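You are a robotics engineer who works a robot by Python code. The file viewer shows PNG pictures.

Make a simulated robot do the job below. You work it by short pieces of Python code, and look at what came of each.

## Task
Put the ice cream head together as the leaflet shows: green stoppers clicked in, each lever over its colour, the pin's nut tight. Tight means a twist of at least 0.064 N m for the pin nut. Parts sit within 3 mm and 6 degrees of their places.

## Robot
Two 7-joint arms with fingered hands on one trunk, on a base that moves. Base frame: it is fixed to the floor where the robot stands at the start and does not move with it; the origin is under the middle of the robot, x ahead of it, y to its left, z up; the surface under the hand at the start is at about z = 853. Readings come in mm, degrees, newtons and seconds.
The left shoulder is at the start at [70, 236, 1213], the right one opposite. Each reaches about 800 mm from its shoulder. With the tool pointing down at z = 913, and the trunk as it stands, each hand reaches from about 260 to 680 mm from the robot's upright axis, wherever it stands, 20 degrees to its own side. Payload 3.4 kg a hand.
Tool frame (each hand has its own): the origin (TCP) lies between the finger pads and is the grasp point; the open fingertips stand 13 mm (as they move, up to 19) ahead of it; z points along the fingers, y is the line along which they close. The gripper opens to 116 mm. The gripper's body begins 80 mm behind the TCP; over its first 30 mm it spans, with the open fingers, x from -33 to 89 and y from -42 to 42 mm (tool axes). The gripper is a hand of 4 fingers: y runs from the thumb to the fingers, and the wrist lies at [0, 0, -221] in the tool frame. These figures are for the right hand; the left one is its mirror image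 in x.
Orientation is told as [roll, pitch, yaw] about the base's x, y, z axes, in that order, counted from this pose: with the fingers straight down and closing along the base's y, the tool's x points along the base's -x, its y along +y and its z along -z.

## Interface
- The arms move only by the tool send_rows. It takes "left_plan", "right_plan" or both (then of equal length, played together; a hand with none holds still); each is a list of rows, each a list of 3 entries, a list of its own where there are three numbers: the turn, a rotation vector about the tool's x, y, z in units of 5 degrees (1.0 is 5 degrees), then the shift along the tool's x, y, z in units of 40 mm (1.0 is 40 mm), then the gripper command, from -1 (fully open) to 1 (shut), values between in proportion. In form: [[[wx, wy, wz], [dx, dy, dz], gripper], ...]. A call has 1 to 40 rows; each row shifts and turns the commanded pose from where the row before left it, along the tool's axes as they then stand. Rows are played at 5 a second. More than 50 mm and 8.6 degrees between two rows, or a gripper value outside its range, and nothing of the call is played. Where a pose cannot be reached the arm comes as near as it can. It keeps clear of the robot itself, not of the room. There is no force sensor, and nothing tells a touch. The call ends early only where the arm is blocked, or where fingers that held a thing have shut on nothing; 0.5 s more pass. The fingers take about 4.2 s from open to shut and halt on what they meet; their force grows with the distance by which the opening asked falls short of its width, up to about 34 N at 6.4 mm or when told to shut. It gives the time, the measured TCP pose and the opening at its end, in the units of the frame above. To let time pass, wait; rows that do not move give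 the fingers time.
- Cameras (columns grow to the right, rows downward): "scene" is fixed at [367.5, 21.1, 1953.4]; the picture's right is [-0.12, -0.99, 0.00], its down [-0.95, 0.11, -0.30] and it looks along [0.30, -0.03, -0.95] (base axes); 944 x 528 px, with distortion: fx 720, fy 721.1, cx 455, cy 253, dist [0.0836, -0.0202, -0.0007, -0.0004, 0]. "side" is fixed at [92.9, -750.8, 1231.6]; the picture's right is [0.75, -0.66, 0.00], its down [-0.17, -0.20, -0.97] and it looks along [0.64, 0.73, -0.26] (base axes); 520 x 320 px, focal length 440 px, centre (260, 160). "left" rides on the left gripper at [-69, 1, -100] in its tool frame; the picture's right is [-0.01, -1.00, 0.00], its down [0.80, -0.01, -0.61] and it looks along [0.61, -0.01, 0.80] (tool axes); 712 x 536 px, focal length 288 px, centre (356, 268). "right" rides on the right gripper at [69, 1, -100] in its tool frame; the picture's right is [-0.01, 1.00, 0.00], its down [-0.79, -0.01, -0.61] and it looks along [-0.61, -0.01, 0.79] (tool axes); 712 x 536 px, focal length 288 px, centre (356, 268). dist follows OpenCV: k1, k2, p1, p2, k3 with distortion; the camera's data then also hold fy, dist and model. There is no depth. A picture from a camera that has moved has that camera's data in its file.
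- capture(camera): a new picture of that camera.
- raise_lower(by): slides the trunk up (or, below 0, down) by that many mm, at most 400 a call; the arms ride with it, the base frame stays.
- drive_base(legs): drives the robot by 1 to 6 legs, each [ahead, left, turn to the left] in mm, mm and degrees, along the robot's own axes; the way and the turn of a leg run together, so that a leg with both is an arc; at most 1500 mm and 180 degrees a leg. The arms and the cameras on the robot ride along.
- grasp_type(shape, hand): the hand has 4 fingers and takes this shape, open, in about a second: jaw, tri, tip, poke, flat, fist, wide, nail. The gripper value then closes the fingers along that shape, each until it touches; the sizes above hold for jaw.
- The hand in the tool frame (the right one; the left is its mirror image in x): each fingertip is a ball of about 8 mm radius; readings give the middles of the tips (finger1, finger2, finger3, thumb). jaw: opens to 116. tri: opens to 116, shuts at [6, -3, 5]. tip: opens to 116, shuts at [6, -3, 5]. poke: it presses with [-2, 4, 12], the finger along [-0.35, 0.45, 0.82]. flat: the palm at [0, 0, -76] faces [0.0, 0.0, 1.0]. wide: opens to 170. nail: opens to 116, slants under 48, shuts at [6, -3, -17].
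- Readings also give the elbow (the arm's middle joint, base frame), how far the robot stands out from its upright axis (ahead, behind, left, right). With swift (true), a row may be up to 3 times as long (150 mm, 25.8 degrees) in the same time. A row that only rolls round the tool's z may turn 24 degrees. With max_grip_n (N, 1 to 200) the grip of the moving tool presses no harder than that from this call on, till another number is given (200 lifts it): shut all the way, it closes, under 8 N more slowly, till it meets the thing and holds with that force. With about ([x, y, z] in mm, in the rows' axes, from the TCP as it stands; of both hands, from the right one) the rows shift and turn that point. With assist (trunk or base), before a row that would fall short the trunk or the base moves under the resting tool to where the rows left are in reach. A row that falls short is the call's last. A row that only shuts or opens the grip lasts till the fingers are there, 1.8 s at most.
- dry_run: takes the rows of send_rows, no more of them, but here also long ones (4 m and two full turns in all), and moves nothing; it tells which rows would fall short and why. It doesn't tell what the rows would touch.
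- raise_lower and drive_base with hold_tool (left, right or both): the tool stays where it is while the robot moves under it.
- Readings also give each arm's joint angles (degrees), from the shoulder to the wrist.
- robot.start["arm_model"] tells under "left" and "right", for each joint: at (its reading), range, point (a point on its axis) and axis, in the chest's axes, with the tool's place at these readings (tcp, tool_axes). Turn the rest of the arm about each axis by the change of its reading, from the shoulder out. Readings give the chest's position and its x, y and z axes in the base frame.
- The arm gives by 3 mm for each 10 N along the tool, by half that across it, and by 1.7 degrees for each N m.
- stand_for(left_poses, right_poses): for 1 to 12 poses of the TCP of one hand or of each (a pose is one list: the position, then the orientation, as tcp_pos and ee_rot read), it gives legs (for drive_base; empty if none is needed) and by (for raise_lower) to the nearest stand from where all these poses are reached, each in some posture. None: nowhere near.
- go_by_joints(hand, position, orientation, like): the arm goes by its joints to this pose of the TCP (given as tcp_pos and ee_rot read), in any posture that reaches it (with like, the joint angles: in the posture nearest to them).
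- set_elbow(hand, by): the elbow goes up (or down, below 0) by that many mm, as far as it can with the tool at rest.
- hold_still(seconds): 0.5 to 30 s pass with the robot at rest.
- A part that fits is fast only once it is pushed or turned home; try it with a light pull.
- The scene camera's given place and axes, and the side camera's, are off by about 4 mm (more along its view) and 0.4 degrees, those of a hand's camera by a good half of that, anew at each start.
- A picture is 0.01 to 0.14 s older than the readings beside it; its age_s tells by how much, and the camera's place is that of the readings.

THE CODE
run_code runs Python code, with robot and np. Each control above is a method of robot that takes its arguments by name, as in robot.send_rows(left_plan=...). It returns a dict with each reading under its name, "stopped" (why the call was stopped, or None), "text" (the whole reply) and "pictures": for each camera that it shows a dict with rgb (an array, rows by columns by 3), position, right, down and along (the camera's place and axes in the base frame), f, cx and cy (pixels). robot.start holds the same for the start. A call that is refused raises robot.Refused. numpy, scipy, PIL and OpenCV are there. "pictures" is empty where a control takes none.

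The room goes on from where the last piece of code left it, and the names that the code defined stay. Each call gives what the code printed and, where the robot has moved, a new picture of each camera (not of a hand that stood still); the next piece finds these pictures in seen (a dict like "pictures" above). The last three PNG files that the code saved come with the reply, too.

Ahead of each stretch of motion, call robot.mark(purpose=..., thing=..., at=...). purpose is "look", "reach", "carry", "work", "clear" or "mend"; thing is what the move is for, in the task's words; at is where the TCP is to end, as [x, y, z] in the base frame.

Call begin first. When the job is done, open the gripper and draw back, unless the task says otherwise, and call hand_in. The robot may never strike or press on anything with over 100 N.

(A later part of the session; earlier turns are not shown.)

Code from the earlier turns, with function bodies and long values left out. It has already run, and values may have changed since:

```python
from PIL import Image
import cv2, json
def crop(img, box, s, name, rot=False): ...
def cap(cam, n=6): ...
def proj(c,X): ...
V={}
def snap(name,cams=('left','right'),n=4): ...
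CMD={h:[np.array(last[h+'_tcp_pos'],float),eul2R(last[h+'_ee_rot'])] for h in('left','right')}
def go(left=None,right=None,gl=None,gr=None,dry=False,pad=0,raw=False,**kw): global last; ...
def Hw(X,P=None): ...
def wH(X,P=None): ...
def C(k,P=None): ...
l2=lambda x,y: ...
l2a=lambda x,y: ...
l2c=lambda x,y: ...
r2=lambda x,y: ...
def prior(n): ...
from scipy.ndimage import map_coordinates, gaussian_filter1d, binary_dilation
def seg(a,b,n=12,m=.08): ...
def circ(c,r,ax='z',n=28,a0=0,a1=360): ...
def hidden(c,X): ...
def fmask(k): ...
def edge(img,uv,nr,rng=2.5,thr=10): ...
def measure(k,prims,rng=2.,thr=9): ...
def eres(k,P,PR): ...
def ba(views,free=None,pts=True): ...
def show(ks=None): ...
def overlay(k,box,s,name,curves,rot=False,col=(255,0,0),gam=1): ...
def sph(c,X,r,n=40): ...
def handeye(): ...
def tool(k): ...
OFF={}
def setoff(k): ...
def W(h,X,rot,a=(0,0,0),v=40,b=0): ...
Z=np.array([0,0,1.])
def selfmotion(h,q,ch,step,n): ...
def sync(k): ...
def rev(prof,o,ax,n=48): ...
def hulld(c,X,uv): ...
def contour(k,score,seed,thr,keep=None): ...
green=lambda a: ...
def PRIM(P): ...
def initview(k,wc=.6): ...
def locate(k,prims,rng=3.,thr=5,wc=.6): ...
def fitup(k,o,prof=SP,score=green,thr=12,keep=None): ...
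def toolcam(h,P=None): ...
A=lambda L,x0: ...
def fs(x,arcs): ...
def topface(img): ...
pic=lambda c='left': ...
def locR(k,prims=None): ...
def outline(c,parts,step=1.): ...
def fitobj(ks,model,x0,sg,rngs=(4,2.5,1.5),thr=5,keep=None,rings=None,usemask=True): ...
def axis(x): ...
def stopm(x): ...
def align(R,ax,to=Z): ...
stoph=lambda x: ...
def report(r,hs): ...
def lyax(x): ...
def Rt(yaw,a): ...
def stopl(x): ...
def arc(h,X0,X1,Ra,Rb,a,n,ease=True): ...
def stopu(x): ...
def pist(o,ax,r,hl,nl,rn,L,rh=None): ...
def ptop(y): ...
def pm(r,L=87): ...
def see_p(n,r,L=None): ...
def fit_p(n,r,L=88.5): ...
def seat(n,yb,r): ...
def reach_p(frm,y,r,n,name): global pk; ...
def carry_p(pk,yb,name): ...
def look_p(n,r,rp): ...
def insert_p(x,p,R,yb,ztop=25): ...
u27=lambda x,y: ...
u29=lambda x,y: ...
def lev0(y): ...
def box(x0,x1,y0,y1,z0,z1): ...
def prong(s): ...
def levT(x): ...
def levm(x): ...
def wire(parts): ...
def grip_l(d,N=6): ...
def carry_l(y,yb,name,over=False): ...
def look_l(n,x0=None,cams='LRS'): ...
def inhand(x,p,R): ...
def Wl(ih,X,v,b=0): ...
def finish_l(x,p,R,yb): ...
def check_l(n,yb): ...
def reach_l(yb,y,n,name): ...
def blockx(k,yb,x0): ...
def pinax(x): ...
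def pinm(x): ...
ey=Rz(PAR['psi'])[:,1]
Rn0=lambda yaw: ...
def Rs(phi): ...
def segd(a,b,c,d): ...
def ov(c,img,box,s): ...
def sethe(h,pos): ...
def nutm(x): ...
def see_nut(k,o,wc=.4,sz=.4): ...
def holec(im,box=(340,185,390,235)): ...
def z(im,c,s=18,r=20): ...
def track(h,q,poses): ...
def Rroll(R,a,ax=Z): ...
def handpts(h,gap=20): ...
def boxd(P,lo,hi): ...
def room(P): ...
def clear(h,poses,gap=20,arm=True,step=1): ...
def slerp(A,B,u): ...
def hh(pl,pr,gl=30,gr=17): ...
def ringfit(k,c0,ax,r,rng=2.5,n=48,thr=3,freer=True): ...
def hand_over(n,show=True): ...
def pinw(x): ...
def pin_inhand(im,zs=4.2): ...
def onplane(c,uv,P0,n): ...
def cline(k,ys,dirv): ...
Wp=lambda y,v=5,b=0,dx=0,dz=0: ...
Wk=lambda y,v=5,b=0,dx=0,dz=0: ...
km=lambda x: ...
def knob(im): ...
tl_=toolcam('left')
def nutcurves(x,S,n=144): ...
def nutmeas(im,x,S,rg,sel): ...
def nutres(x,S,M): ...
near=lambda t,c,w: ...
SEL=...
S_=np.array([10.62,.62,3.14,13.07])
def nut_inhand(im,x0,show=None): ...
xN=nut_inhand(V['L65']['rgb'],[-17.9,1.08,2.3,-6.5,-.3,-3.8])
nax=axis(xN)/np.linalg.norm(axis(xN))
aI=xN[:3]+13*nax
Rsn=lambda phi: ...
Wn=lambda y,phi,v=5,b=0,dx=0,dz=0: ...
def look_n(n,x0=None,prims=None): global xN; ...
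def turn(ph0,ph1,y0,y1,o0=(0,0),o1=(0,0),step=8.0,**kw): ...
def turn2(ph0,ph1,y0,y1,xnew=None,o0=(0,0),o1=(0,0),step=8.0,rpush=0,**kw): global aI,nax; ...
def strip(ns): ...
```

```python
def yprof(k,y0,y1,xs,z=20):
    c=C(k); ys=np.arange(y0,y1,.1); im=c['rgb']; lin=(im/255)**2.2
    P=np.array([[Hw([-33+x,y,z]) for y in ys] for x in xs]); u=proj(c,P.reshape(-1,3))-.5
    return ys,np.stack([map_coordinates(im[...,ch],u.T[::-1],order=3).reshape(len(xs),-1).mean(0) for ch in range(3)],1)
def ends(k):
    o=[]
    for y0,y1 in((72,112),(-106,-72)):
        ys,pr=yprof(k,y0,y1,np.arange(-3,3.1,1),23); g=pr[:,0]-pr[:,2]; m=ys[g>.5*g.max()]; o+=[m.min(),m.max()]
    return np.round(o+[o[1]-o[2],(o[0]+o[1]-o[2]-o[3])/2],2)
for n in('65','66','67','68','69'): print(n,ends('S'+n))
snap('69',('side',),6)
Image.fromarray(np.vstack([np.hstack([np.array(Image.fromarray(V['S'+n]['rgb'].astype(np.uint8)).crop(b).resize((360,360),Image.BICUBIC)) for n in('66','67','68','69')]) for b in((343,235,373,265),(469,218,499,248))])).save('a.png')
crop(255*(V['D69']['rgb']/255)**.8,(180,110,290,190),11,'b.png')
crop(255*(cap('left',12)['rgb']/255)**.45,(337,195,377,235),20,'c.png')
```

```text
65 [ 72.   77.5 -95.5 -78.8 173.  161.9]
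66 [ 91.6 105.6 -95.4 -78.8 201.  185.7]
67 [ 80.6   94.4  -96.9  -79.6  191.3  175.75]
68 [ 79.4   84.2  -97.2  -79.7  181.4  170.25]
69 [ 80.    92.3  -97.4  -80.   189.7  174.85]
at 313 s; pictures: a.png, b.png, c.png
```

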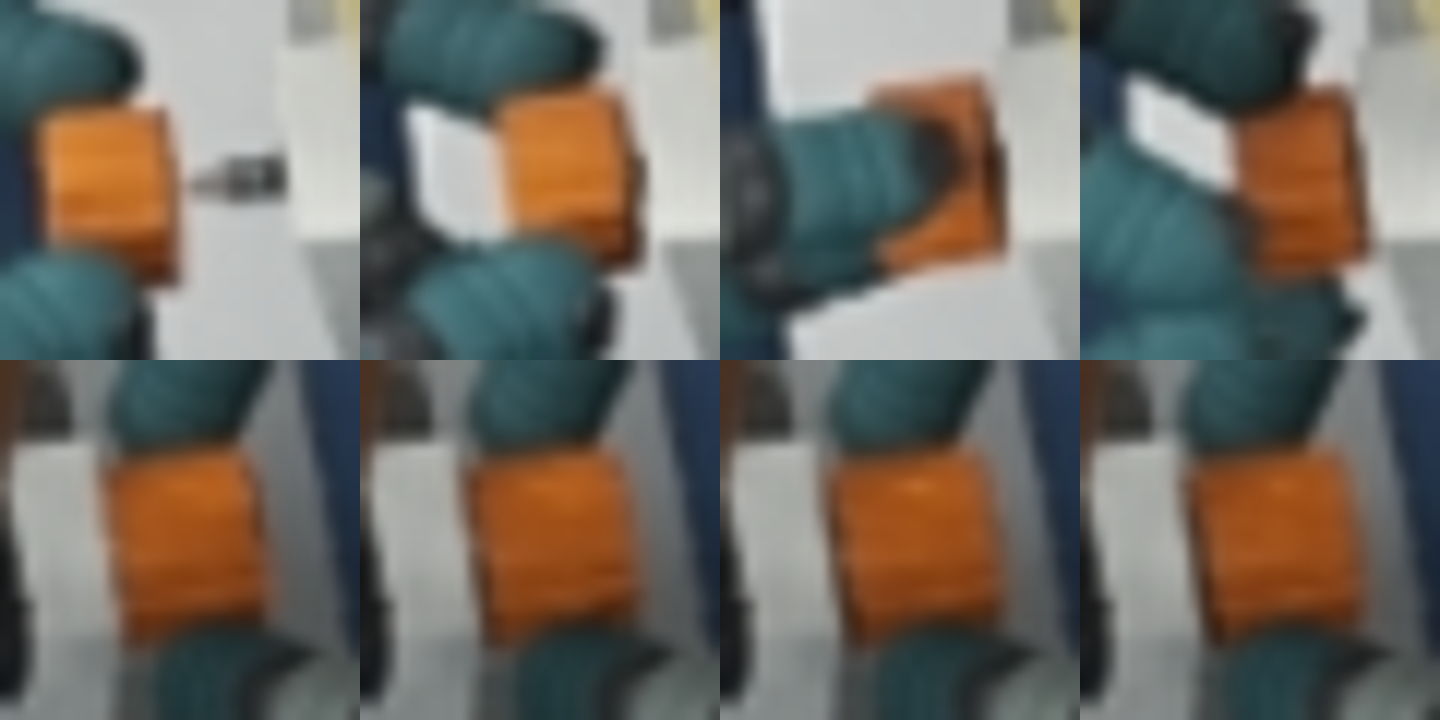

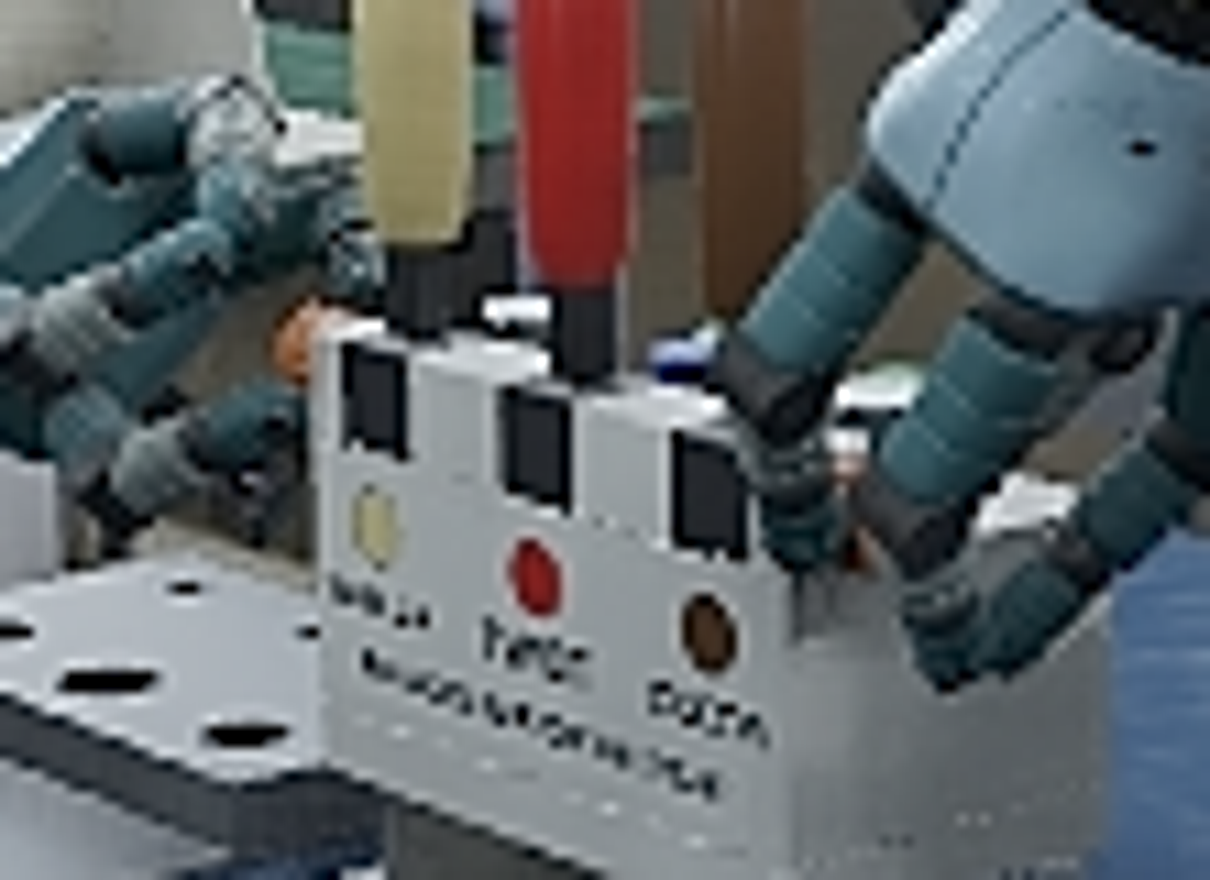

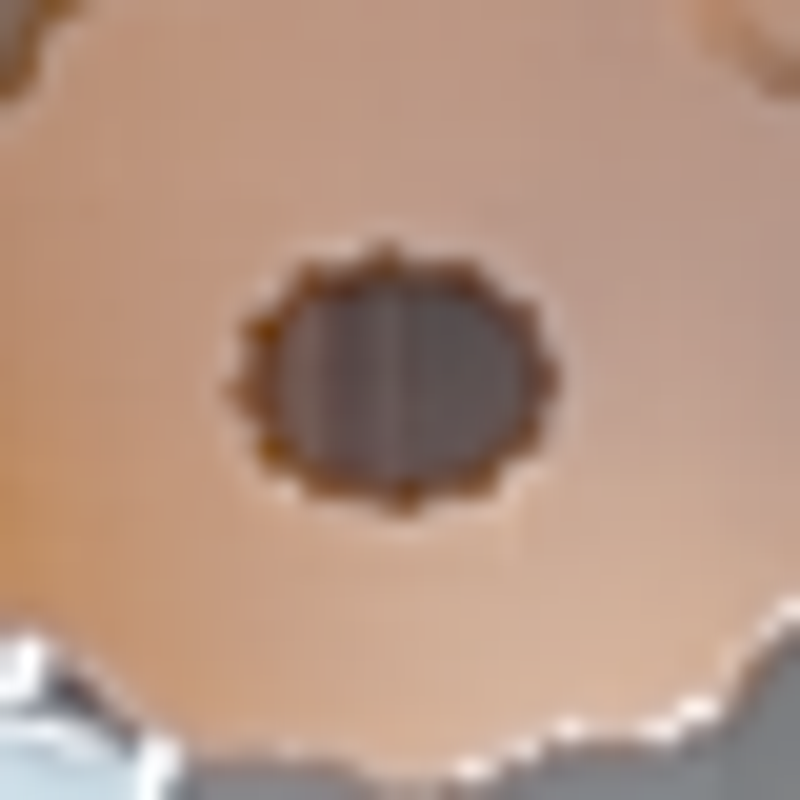

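```python
S_=S_*1.02; camp=tl_['position']; xN[:3]=camp+(xN[:3]-camp)*1.02; print(xN)
xt=xN.copy(); xt[3]=-12.5
turn2(-140,-60,80.8,81.4,xt,(0.2,.6),(0.2,.3),rpush=1.2,max_grip_n=9); look_n('70'); strip(['68','69','70']); print(ends('S70'))
```

```text
[-17.33   0.83   2.55 -13.64  -0.67  -4.82]
11 rows, clock 315.6
  left [667.4, 118.2, 983.2] off [ 1.8  0.3 -0.6] [0.2 0.1 0.2] gap 8.7 tips yz [[17.8, 4.8], [5.0, 4.2], [-7.1, 5.4], [-15.3, 4.8]] q [  28   50  -49   78  -36   78 -136]
  right [687.0, -85.8, 985.2] off [-0.6 -2.3 -0.9] [-0.1 -0.1  0.1] gap 3.8 tips yz [[8.2, 3.8], [16.8, 5.6], [-16.8, 4.7], [-4.7, 4.5]] q [ 56  45 -68 108 -97  71  54]
L70 98 edge pts, px 0.45 [ 0.75  0.68  0.02  0.16 -0.15  0.01]
nut in hand [-17.09   1.19   3.18 -15.21  -1.31  -5.1 ] inner face [-32.96  80.38  13.1 ] axis [2.12 1.91] hand-cmd [ 2.48  1.34 -0.12] knob [ 360.61  280.37 2367.49]
[ 79.7  86.6 -97.1 -80.  183.7 171.7]
at 316 s; pictures: scene, left, side, a.png, b.png, c.png
```

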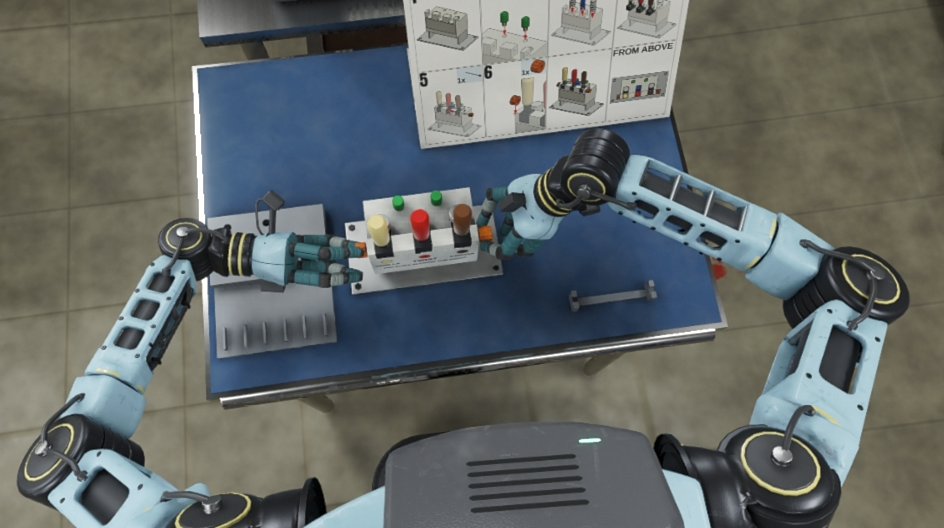

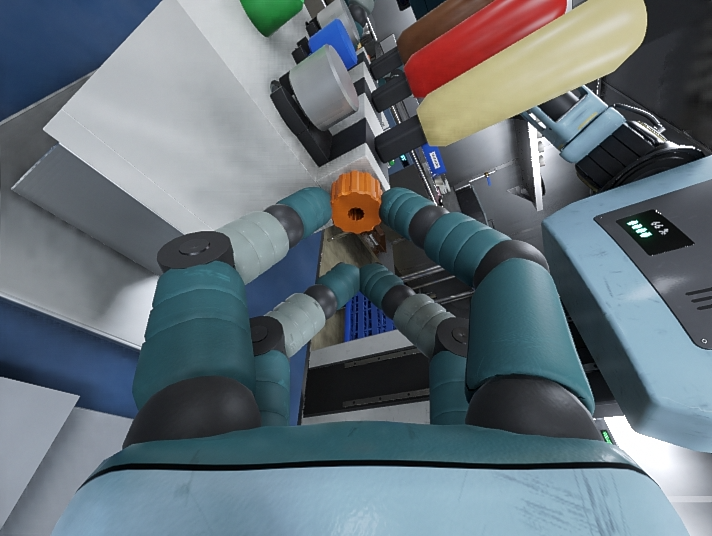

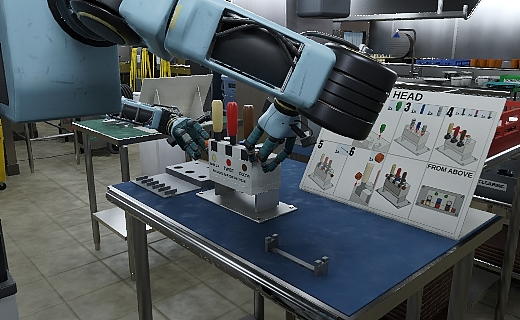

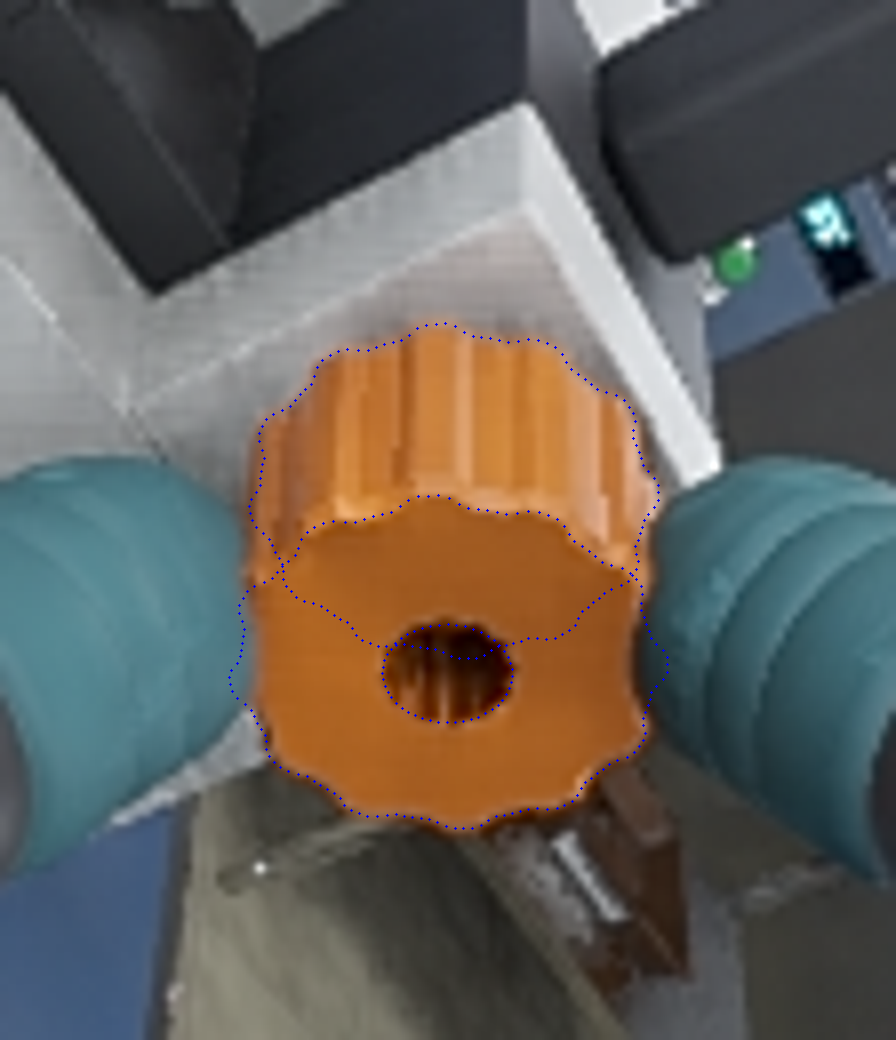

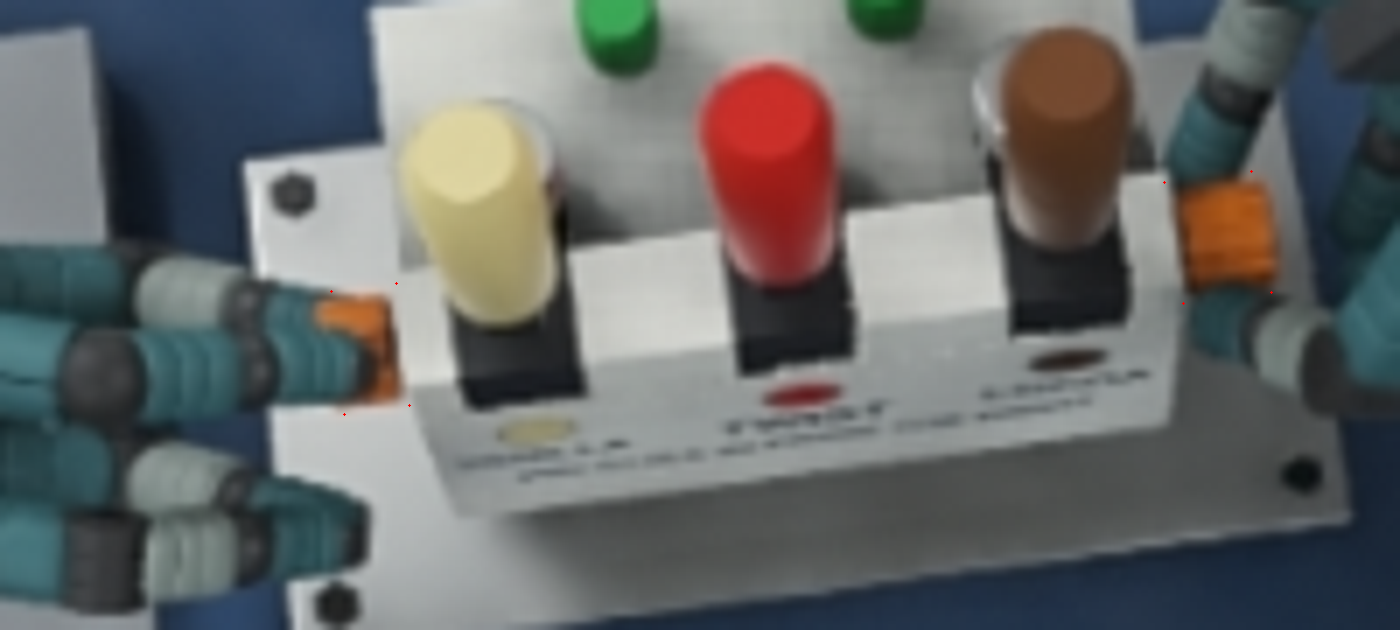

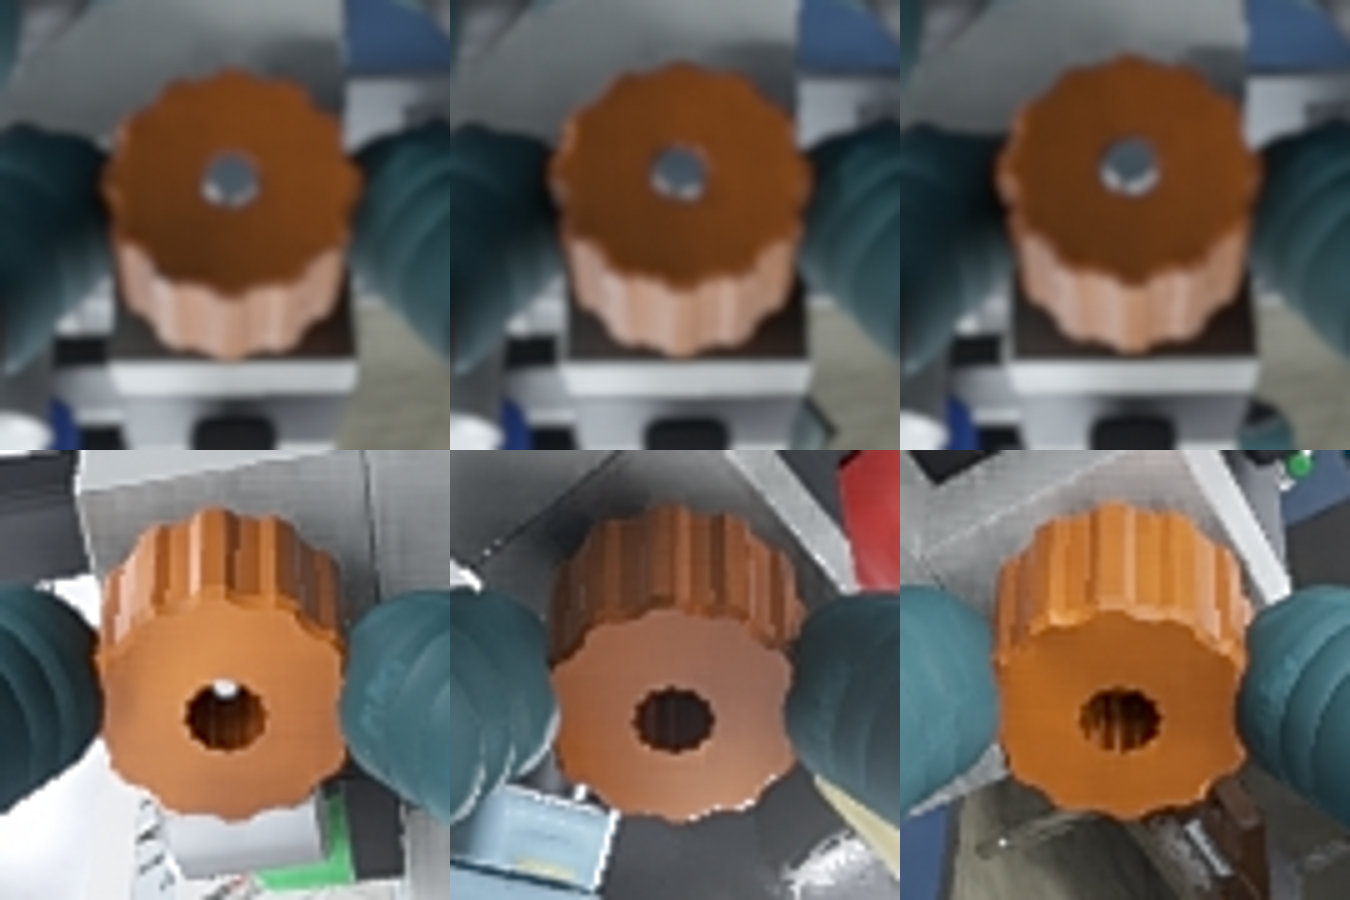

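```python
go(left=[Wn(83.0,-60,1,dx=.2,dz=.3)]); look_n('71'); strip(['69','70','71']); print(ends('S71'))
A_=[np.array(Image.fromarray(V[k]['rgb'].astype(np.uint8)).crop((300,120,412,250)).resize((672,780),Image.BICUBIC)) for k in('L70','L71')]
Image.fromarray(np.hstack(A_)).save('a.png')
def shift(a,b,box):
    A=a[box[1]:box[3],box[0]:box[2]].mean(2).astype(np.float32);B=b[box[1]:box[3],box[0]:box[2]].mean(2).astype(np.float32)
    return cv2.findTransformECC(A,B,np.eye(2,3,dtype=np.float32),cv2.MOTION_TRANSLATION)[1][:,2]
for nm,box in(('lug',(310,130,385,165)),('nut',(340,185,374,228)),('finger',(290,180,328,228))): print(nm,shift(V['L70']['rgb'],V['L71']['rgb'],box))
print('knob',shift(V['R70']['rgb'],V['R71']['rgb'],(345,258,378,305)))
```

```text
2 rows, clock 316.4
  left [668.1, 119.7, 984.2] off [2.5 0.2 0.4] [0.3 0.2 0.3] gap 8.7 tips yz [[17.8, 4.8], [5.0, 4.2], [-7.1, 5.4], [-15.3, 4.8]] q [  28   50  -49   78  -36   78 -136]
L71 97 edge pts, px 0.4 [0.04 0.7  0.22 0.17 0.04 0.02]
nut in hand [-17.16   1.17   3.51 -15.69  -1.18  -5.13] inner face [-33.24  80.94  13.03] axis [2.56 1.97] hand-cmd [ 2.12  0.64 -0.22] knob [ 360.58  280.57 2341.88]
[ 80.   87.4 -96.7 -79.5 184.1 171.8]
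lug [-0.15 -1.92]
nut [ 0.05 -0.5 ]
finger [-0.07  0.01]
knob [-0.16  0.2 ]
at 316 s; pictures: scene, side, b.png, c.png, a.png
```

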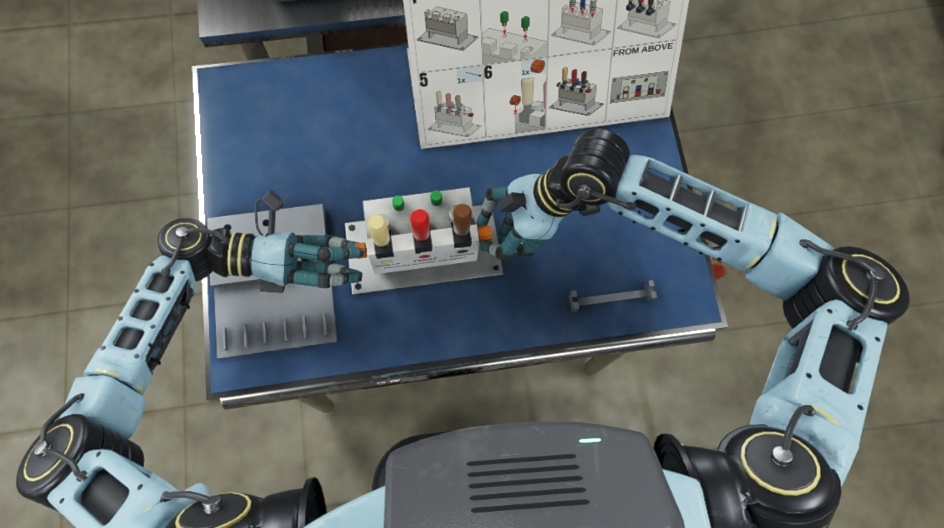

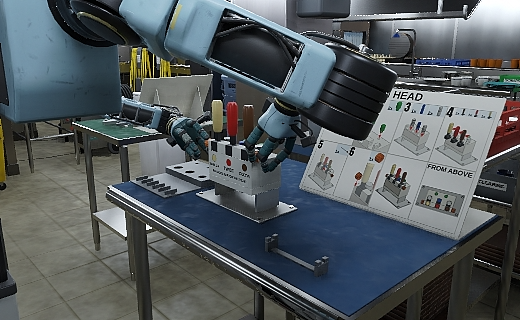

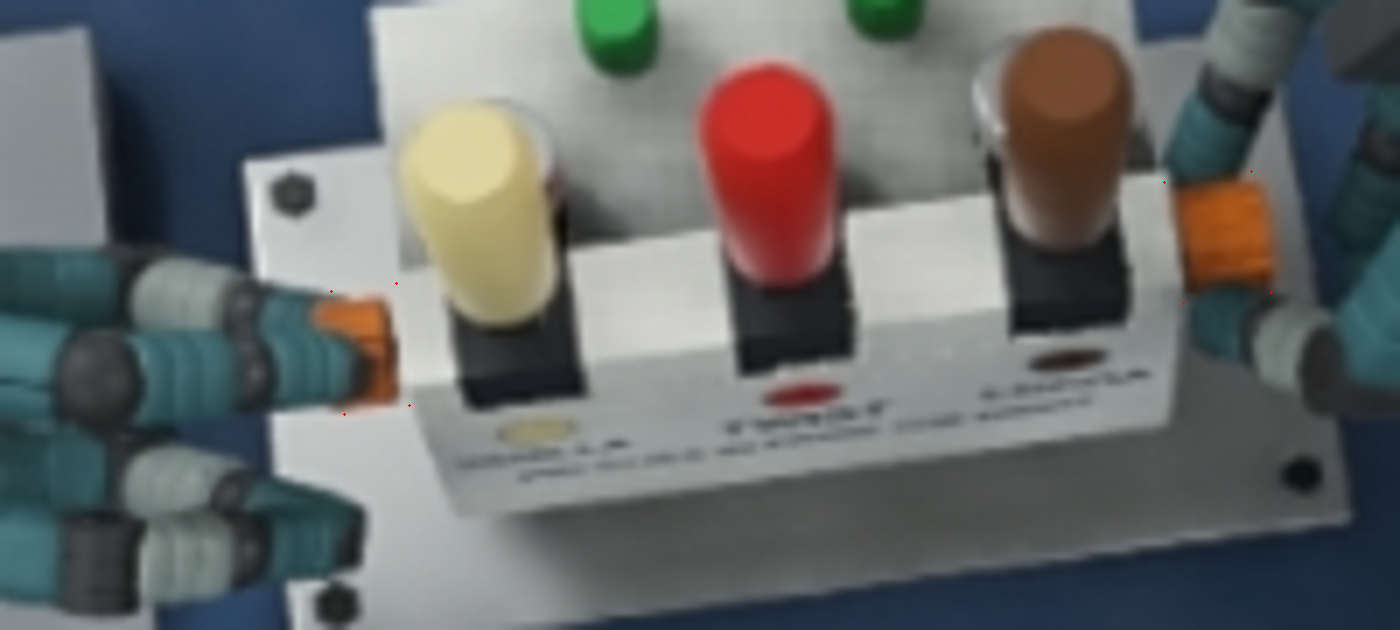

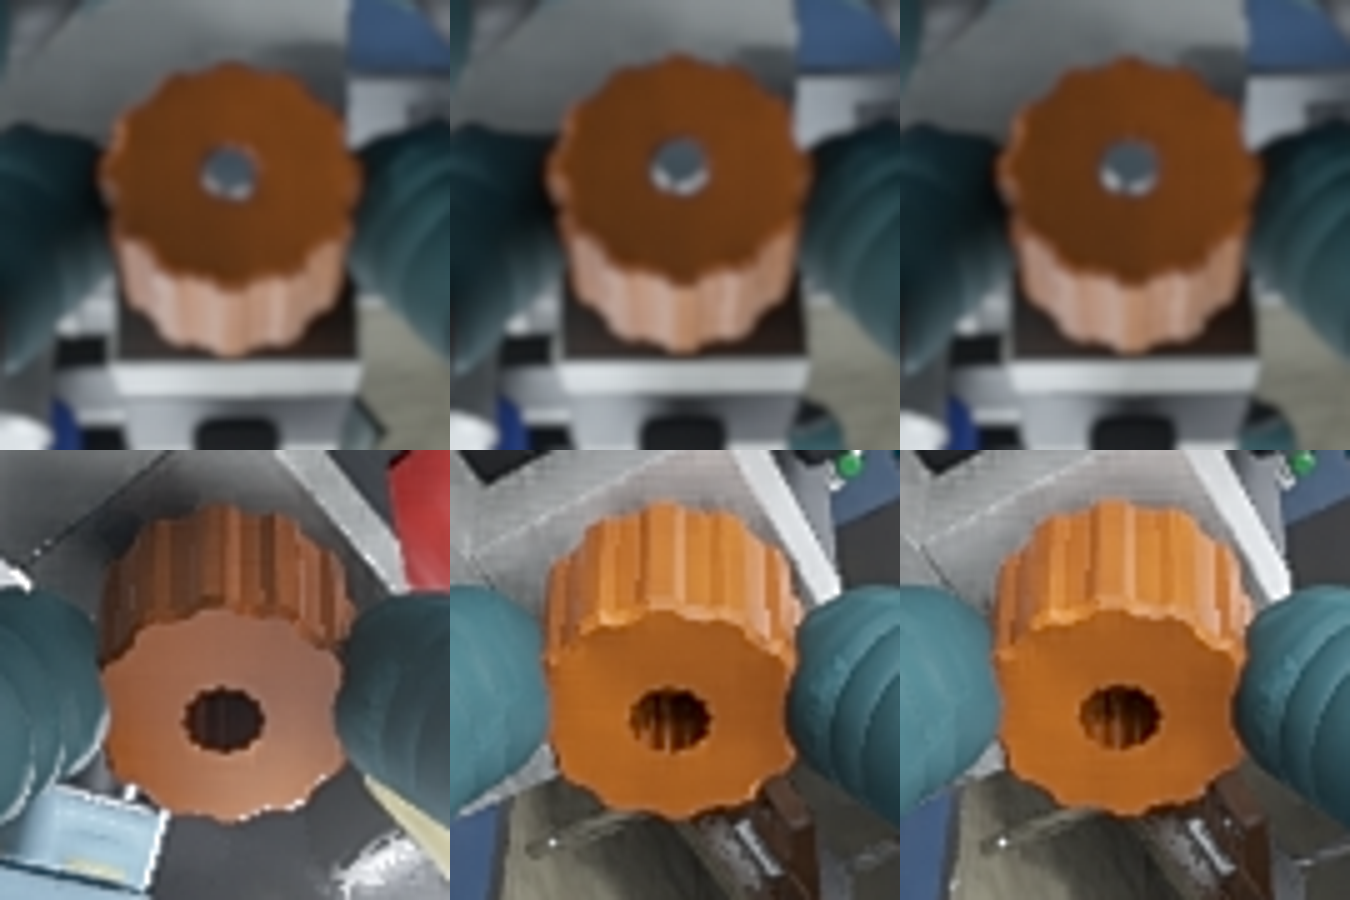

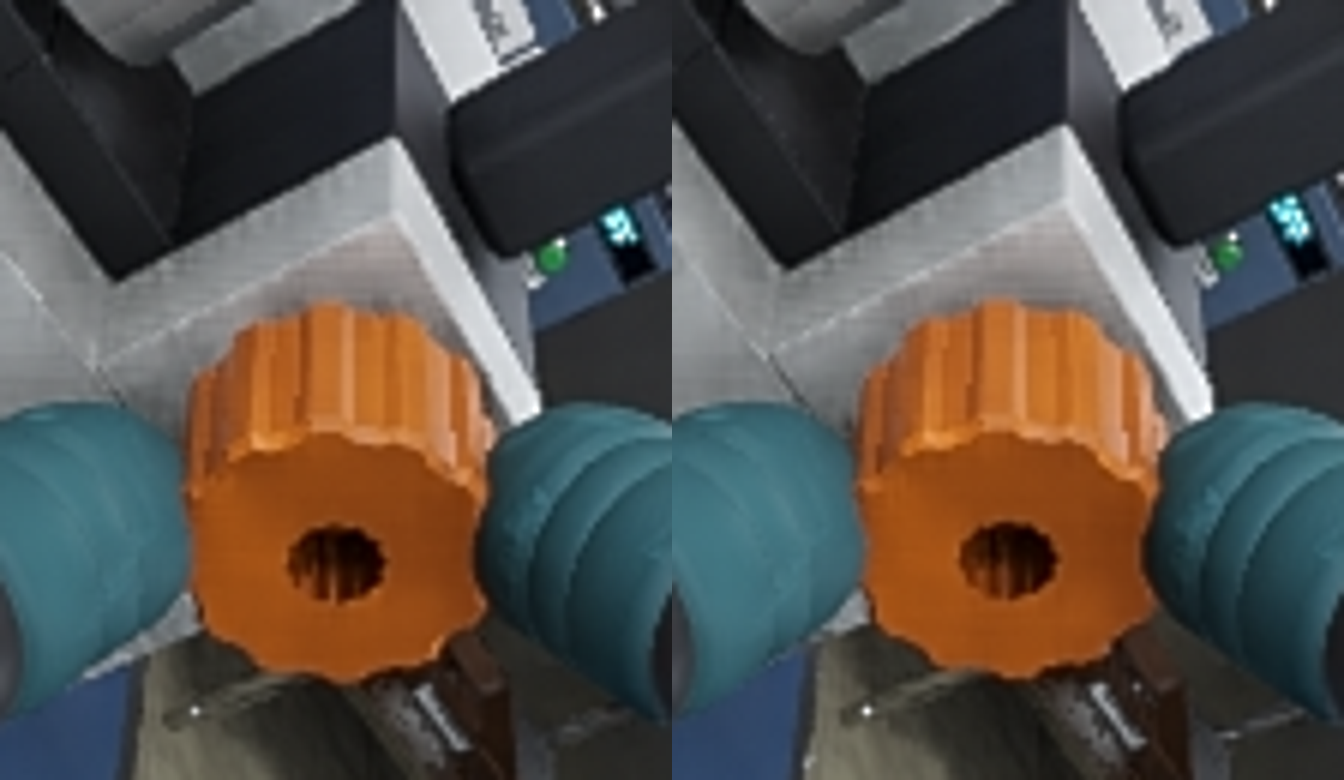

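```python
print('right finger',shift(V['R70']['rgb'],V['R71']['rgb'],(392,275,415,300)),shift(V['R66']['rgb'],V['R70']['rgb'],(392,275,415,300)),'head in right cam',[shift(V['R66']['rgb'],V['R'+n]['rgb'],(180,30,420,180)).round(2) for n in('67','68','69','70','71')])
hl0=cap('left',12)['rgb']
go(left=[Wn(85.0,-60,1,dx=.4,dz=.4)]); look_n('72'); print(ends('S72'))
for nm,box in(('lug',(310,130,385,165)),('nut',(340,185,374,228)),('finger',(290,180,328,228))): print(nm,shift(V['L71']['rgb'],V['L72']['rgb'],box))
print('knob',shift(V['R71']['rgb'],V['R72']['rgb'],(345,258,378,305)),shift(V['R66']['rgb'],V['R72']['rgb'],(180,30,420,180)))
hl1=cap('left',12)['rgb']
Image.fromarray(np.hstack([np.array(Image.fromarray((255*(im/255)**.5).astype(np.uint8)).crop((342,198,372,228)).resize((360,360),Image.LANCZOS)) for im in(V['L67']['rgb'],V['L68']['rgb'],hl0,hl1)])).save('c.png')
```

```text
right finger [-0.41  0.27] [ 1.57 -1.17] head in right cam [array([ 0.02, -0.04], dtype=float32), array([0.12, 0.01], dtype=float32), array([-0.02, -1.21], dtype=float32), array([-1.48, -3.84], dtype=float32), array([-1.51, -4.1 ], dtype=float32)]
3 rows, clock 317.5
  left [667.3, 121.7, 983.4] off [ 1.5  0.2 -0.5] [0.4 0.2 0.1] gap 9.7 tips yz [[17.8, 4.8], [5.0, 4.2], [-5.9, 4.0], [-14.2, 3.8]] q [  28   50  -49   78  -36   78 -137]
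L72 96 edge pts, px 0.41 [-0.6  -0.44  0.68  0.14 -0.02  0.07]
nut in hand [-17.29   1.34   4.19 -15.57  -0.98  -4.52] inner face [-32.97  81.69  12.73] axis [2.53 1.65] hand-cmd [ 2.14  0.1  -0.36] knob [ 360.79  281.52 2340.88]
[ 80.8   89.   -95.7  -79.2  184.7  172.35]
lug [ 0.49 -1.52]
nut [-0.44 -1.06]
finger [ 0.07 -0.01]
knob [0.12 0.89] [-1.67 -4.19]
at 318 s; pictures: scene, side, a.png, b.png, c.png
```

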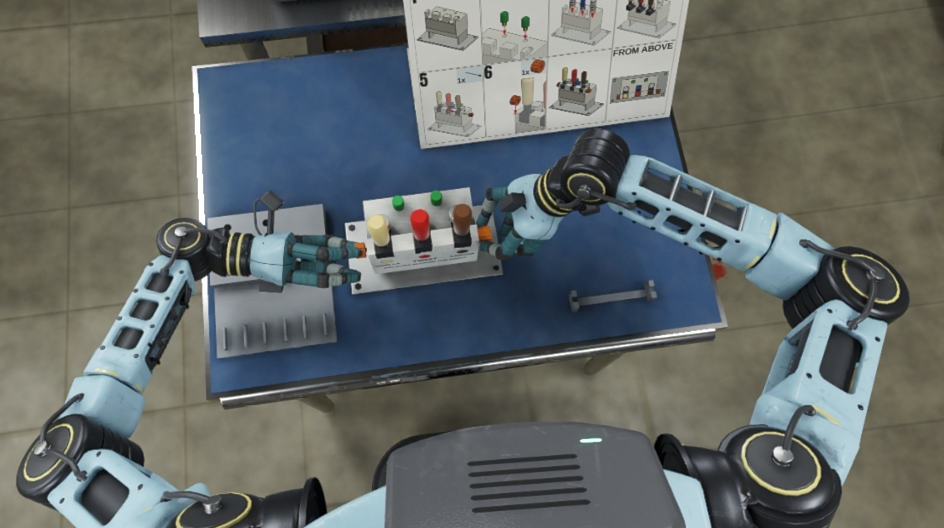

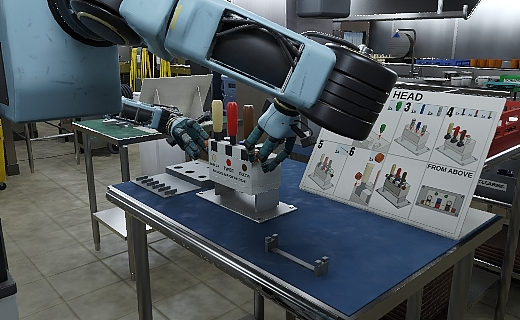

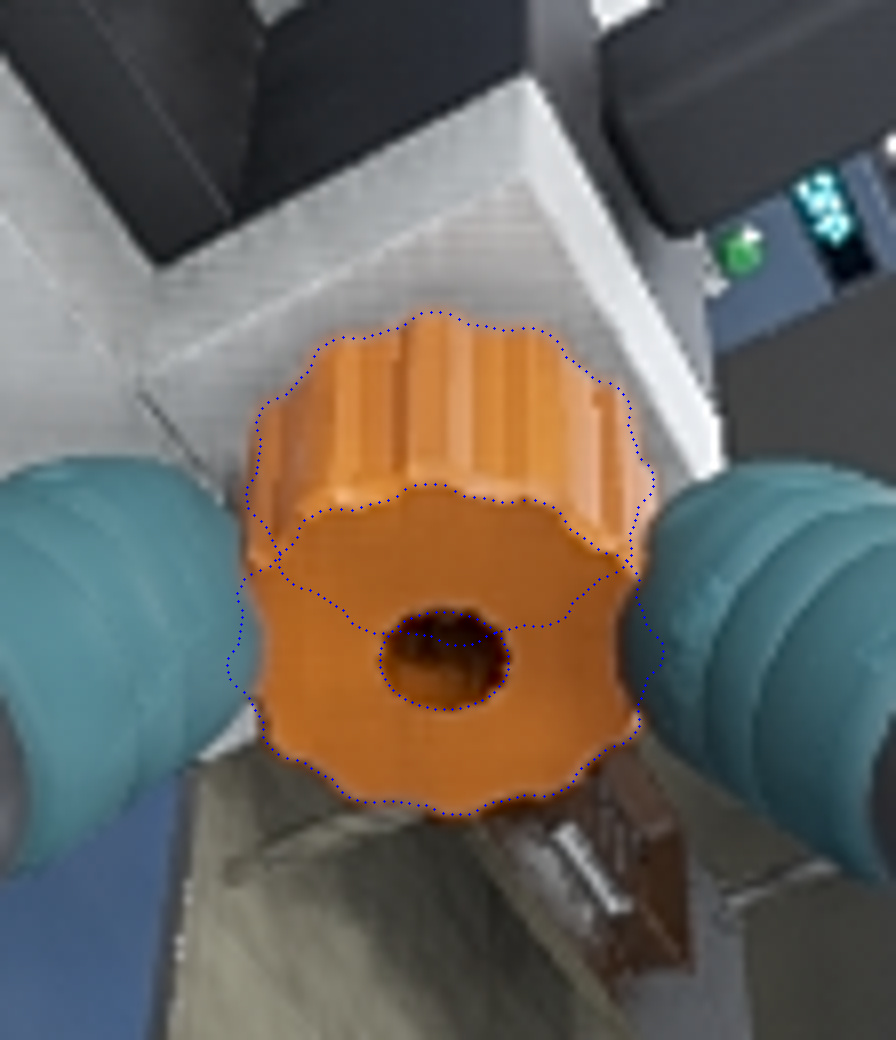

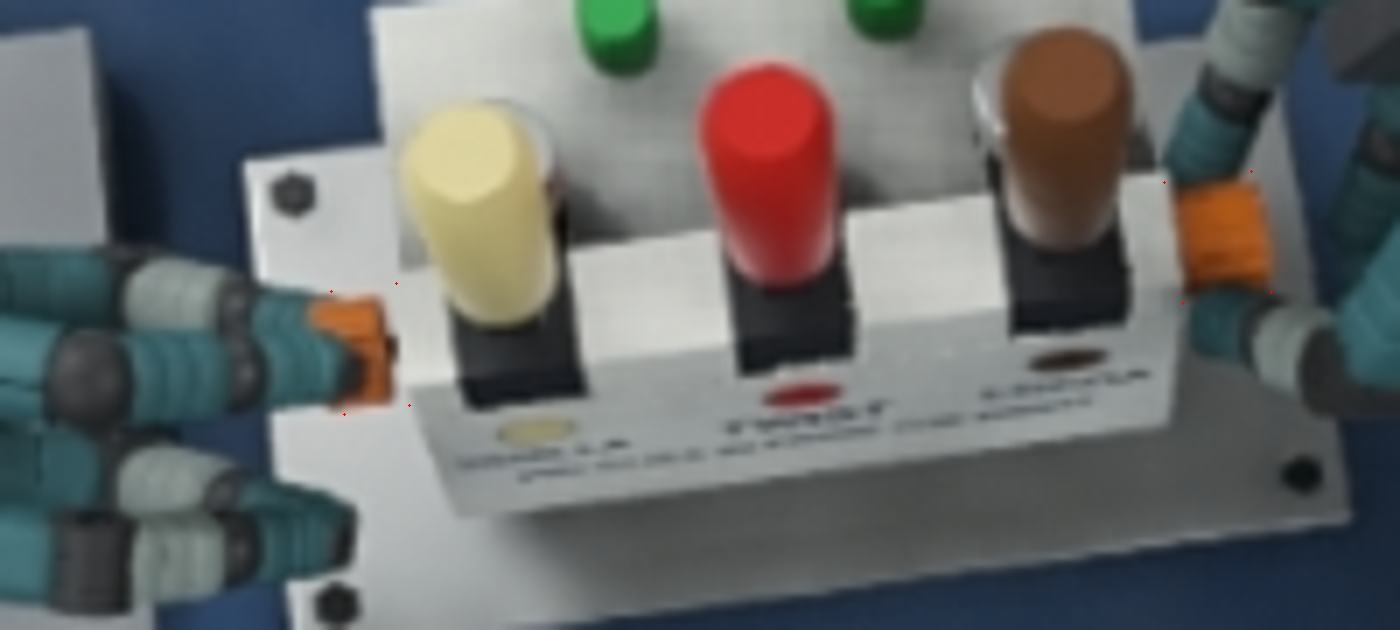

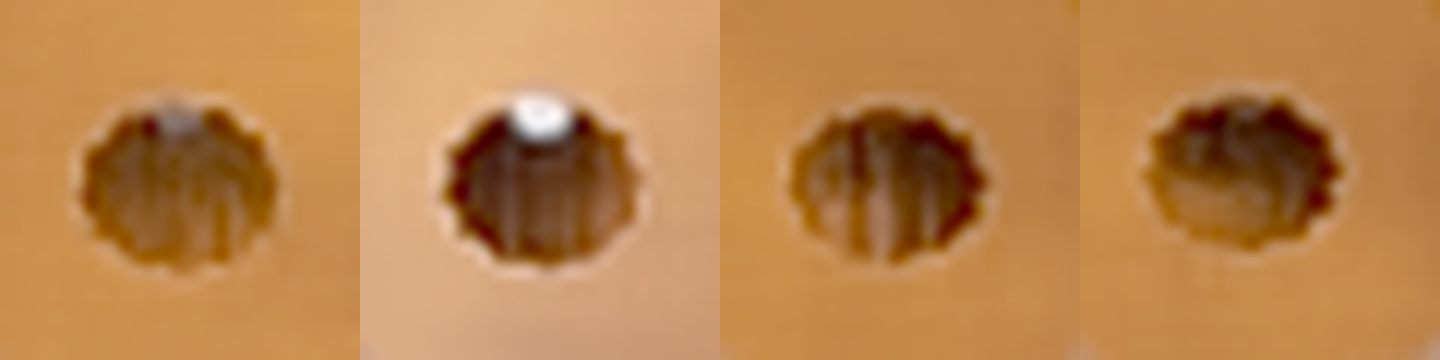

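```python
robot.mark(purpose='work',thing="the pin's nut",at=Hw([-39,95,-4]).round().tolist())
go(gl=29)
aB=np.array([-19.1,.8,5.]); n0=nax.copy(); pc,Rc=CMD['left']; X0=pc+OFF['left'][0]+OFF['left'][1]@Rc@aB; print(wH(X0)); X1=Hw([-33,90,13.1])
n=40; w=np.ones(n); w[0]=w[-1]=.5; u=np.cumsum(w)/w.sum(); ps=[]; PH=-378
for a in u:
    nax=n0+(Z-n0)*min(1,a*1.6); ps.append(W('left',X0+(X1-X0)*min(1,a*1.6),Rsn(-60+(PH+60)*a),aB)[:2]+(0,))
aI=aB.copy(); clear('left',ps,29,arm=False)
go(left=ps,raw=True)
best=None
snap('73',('left',),3)
for ph in(-12,-6,0,6,12):
    x=nut_inhand(V['L73']['rgb'],[-19,.8,0,0,0,ph]); e=np.median(np.abs(nutres(x,S_,nutmeas(V['L73']['rgb'],x,S_,2,SEL['L65']))))
    if best is None or e<best[0]: best=(e,x)
look_n('73',best[1]); print(ends('S73'))
```

```text
1 rows, clock 318.6
  left [667.6, 122.8, 983.5] off [ 1.8  1.3 -0.4] [0.3 0.2 0.3] gap 29.9 tips yz [[23.3, 4.4], [21.9, 5.1], [-21.8, 5.2], [-23.5, 3.7]] q [  28   50  -49   78  -36   78 -137]
[-31.57  95.22  14.1 ]
left 40 {'head': (1, 39, 16), 'tops': (12, 39, 0), 'levers': (13, 27, 0), 'table': (50, 37, 54), 'tray': (26, 37, 54), 'stand': (271, 36, 24), 'board': (931, 0, 54)}
40 rows, clock 327.1
  left [675.5, 112.9, 972.2] off [ 2.   0.5 -0.8] [0.3 0.  0.2] gap 29.5 tips yz [[23.1, 5.1], [21.9, 5.1], [-21.8, 5.2], [-23.5, 3.7]] q [  59   55 -105   79   10   66  150]
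L73 95 edge pts, px 0.36 [ 1.06  0.45 -0.29  0.15 -0.14 -0.01]
nut in hand [-18.32   1.05   0.42  -3.29   0.23  12.22] inner face [-33.23  80.74  12.29] axis [1.24 3.  ] hand-cmd [ 2.48  0.99 -0.61] knob [ 360.76  281.02 2346.5 ]
[ 80.6  94.7 -96.2 -79.3 190.9 175.4]
at 327 s; pictures: scene, left, side, a.png, b.png
```

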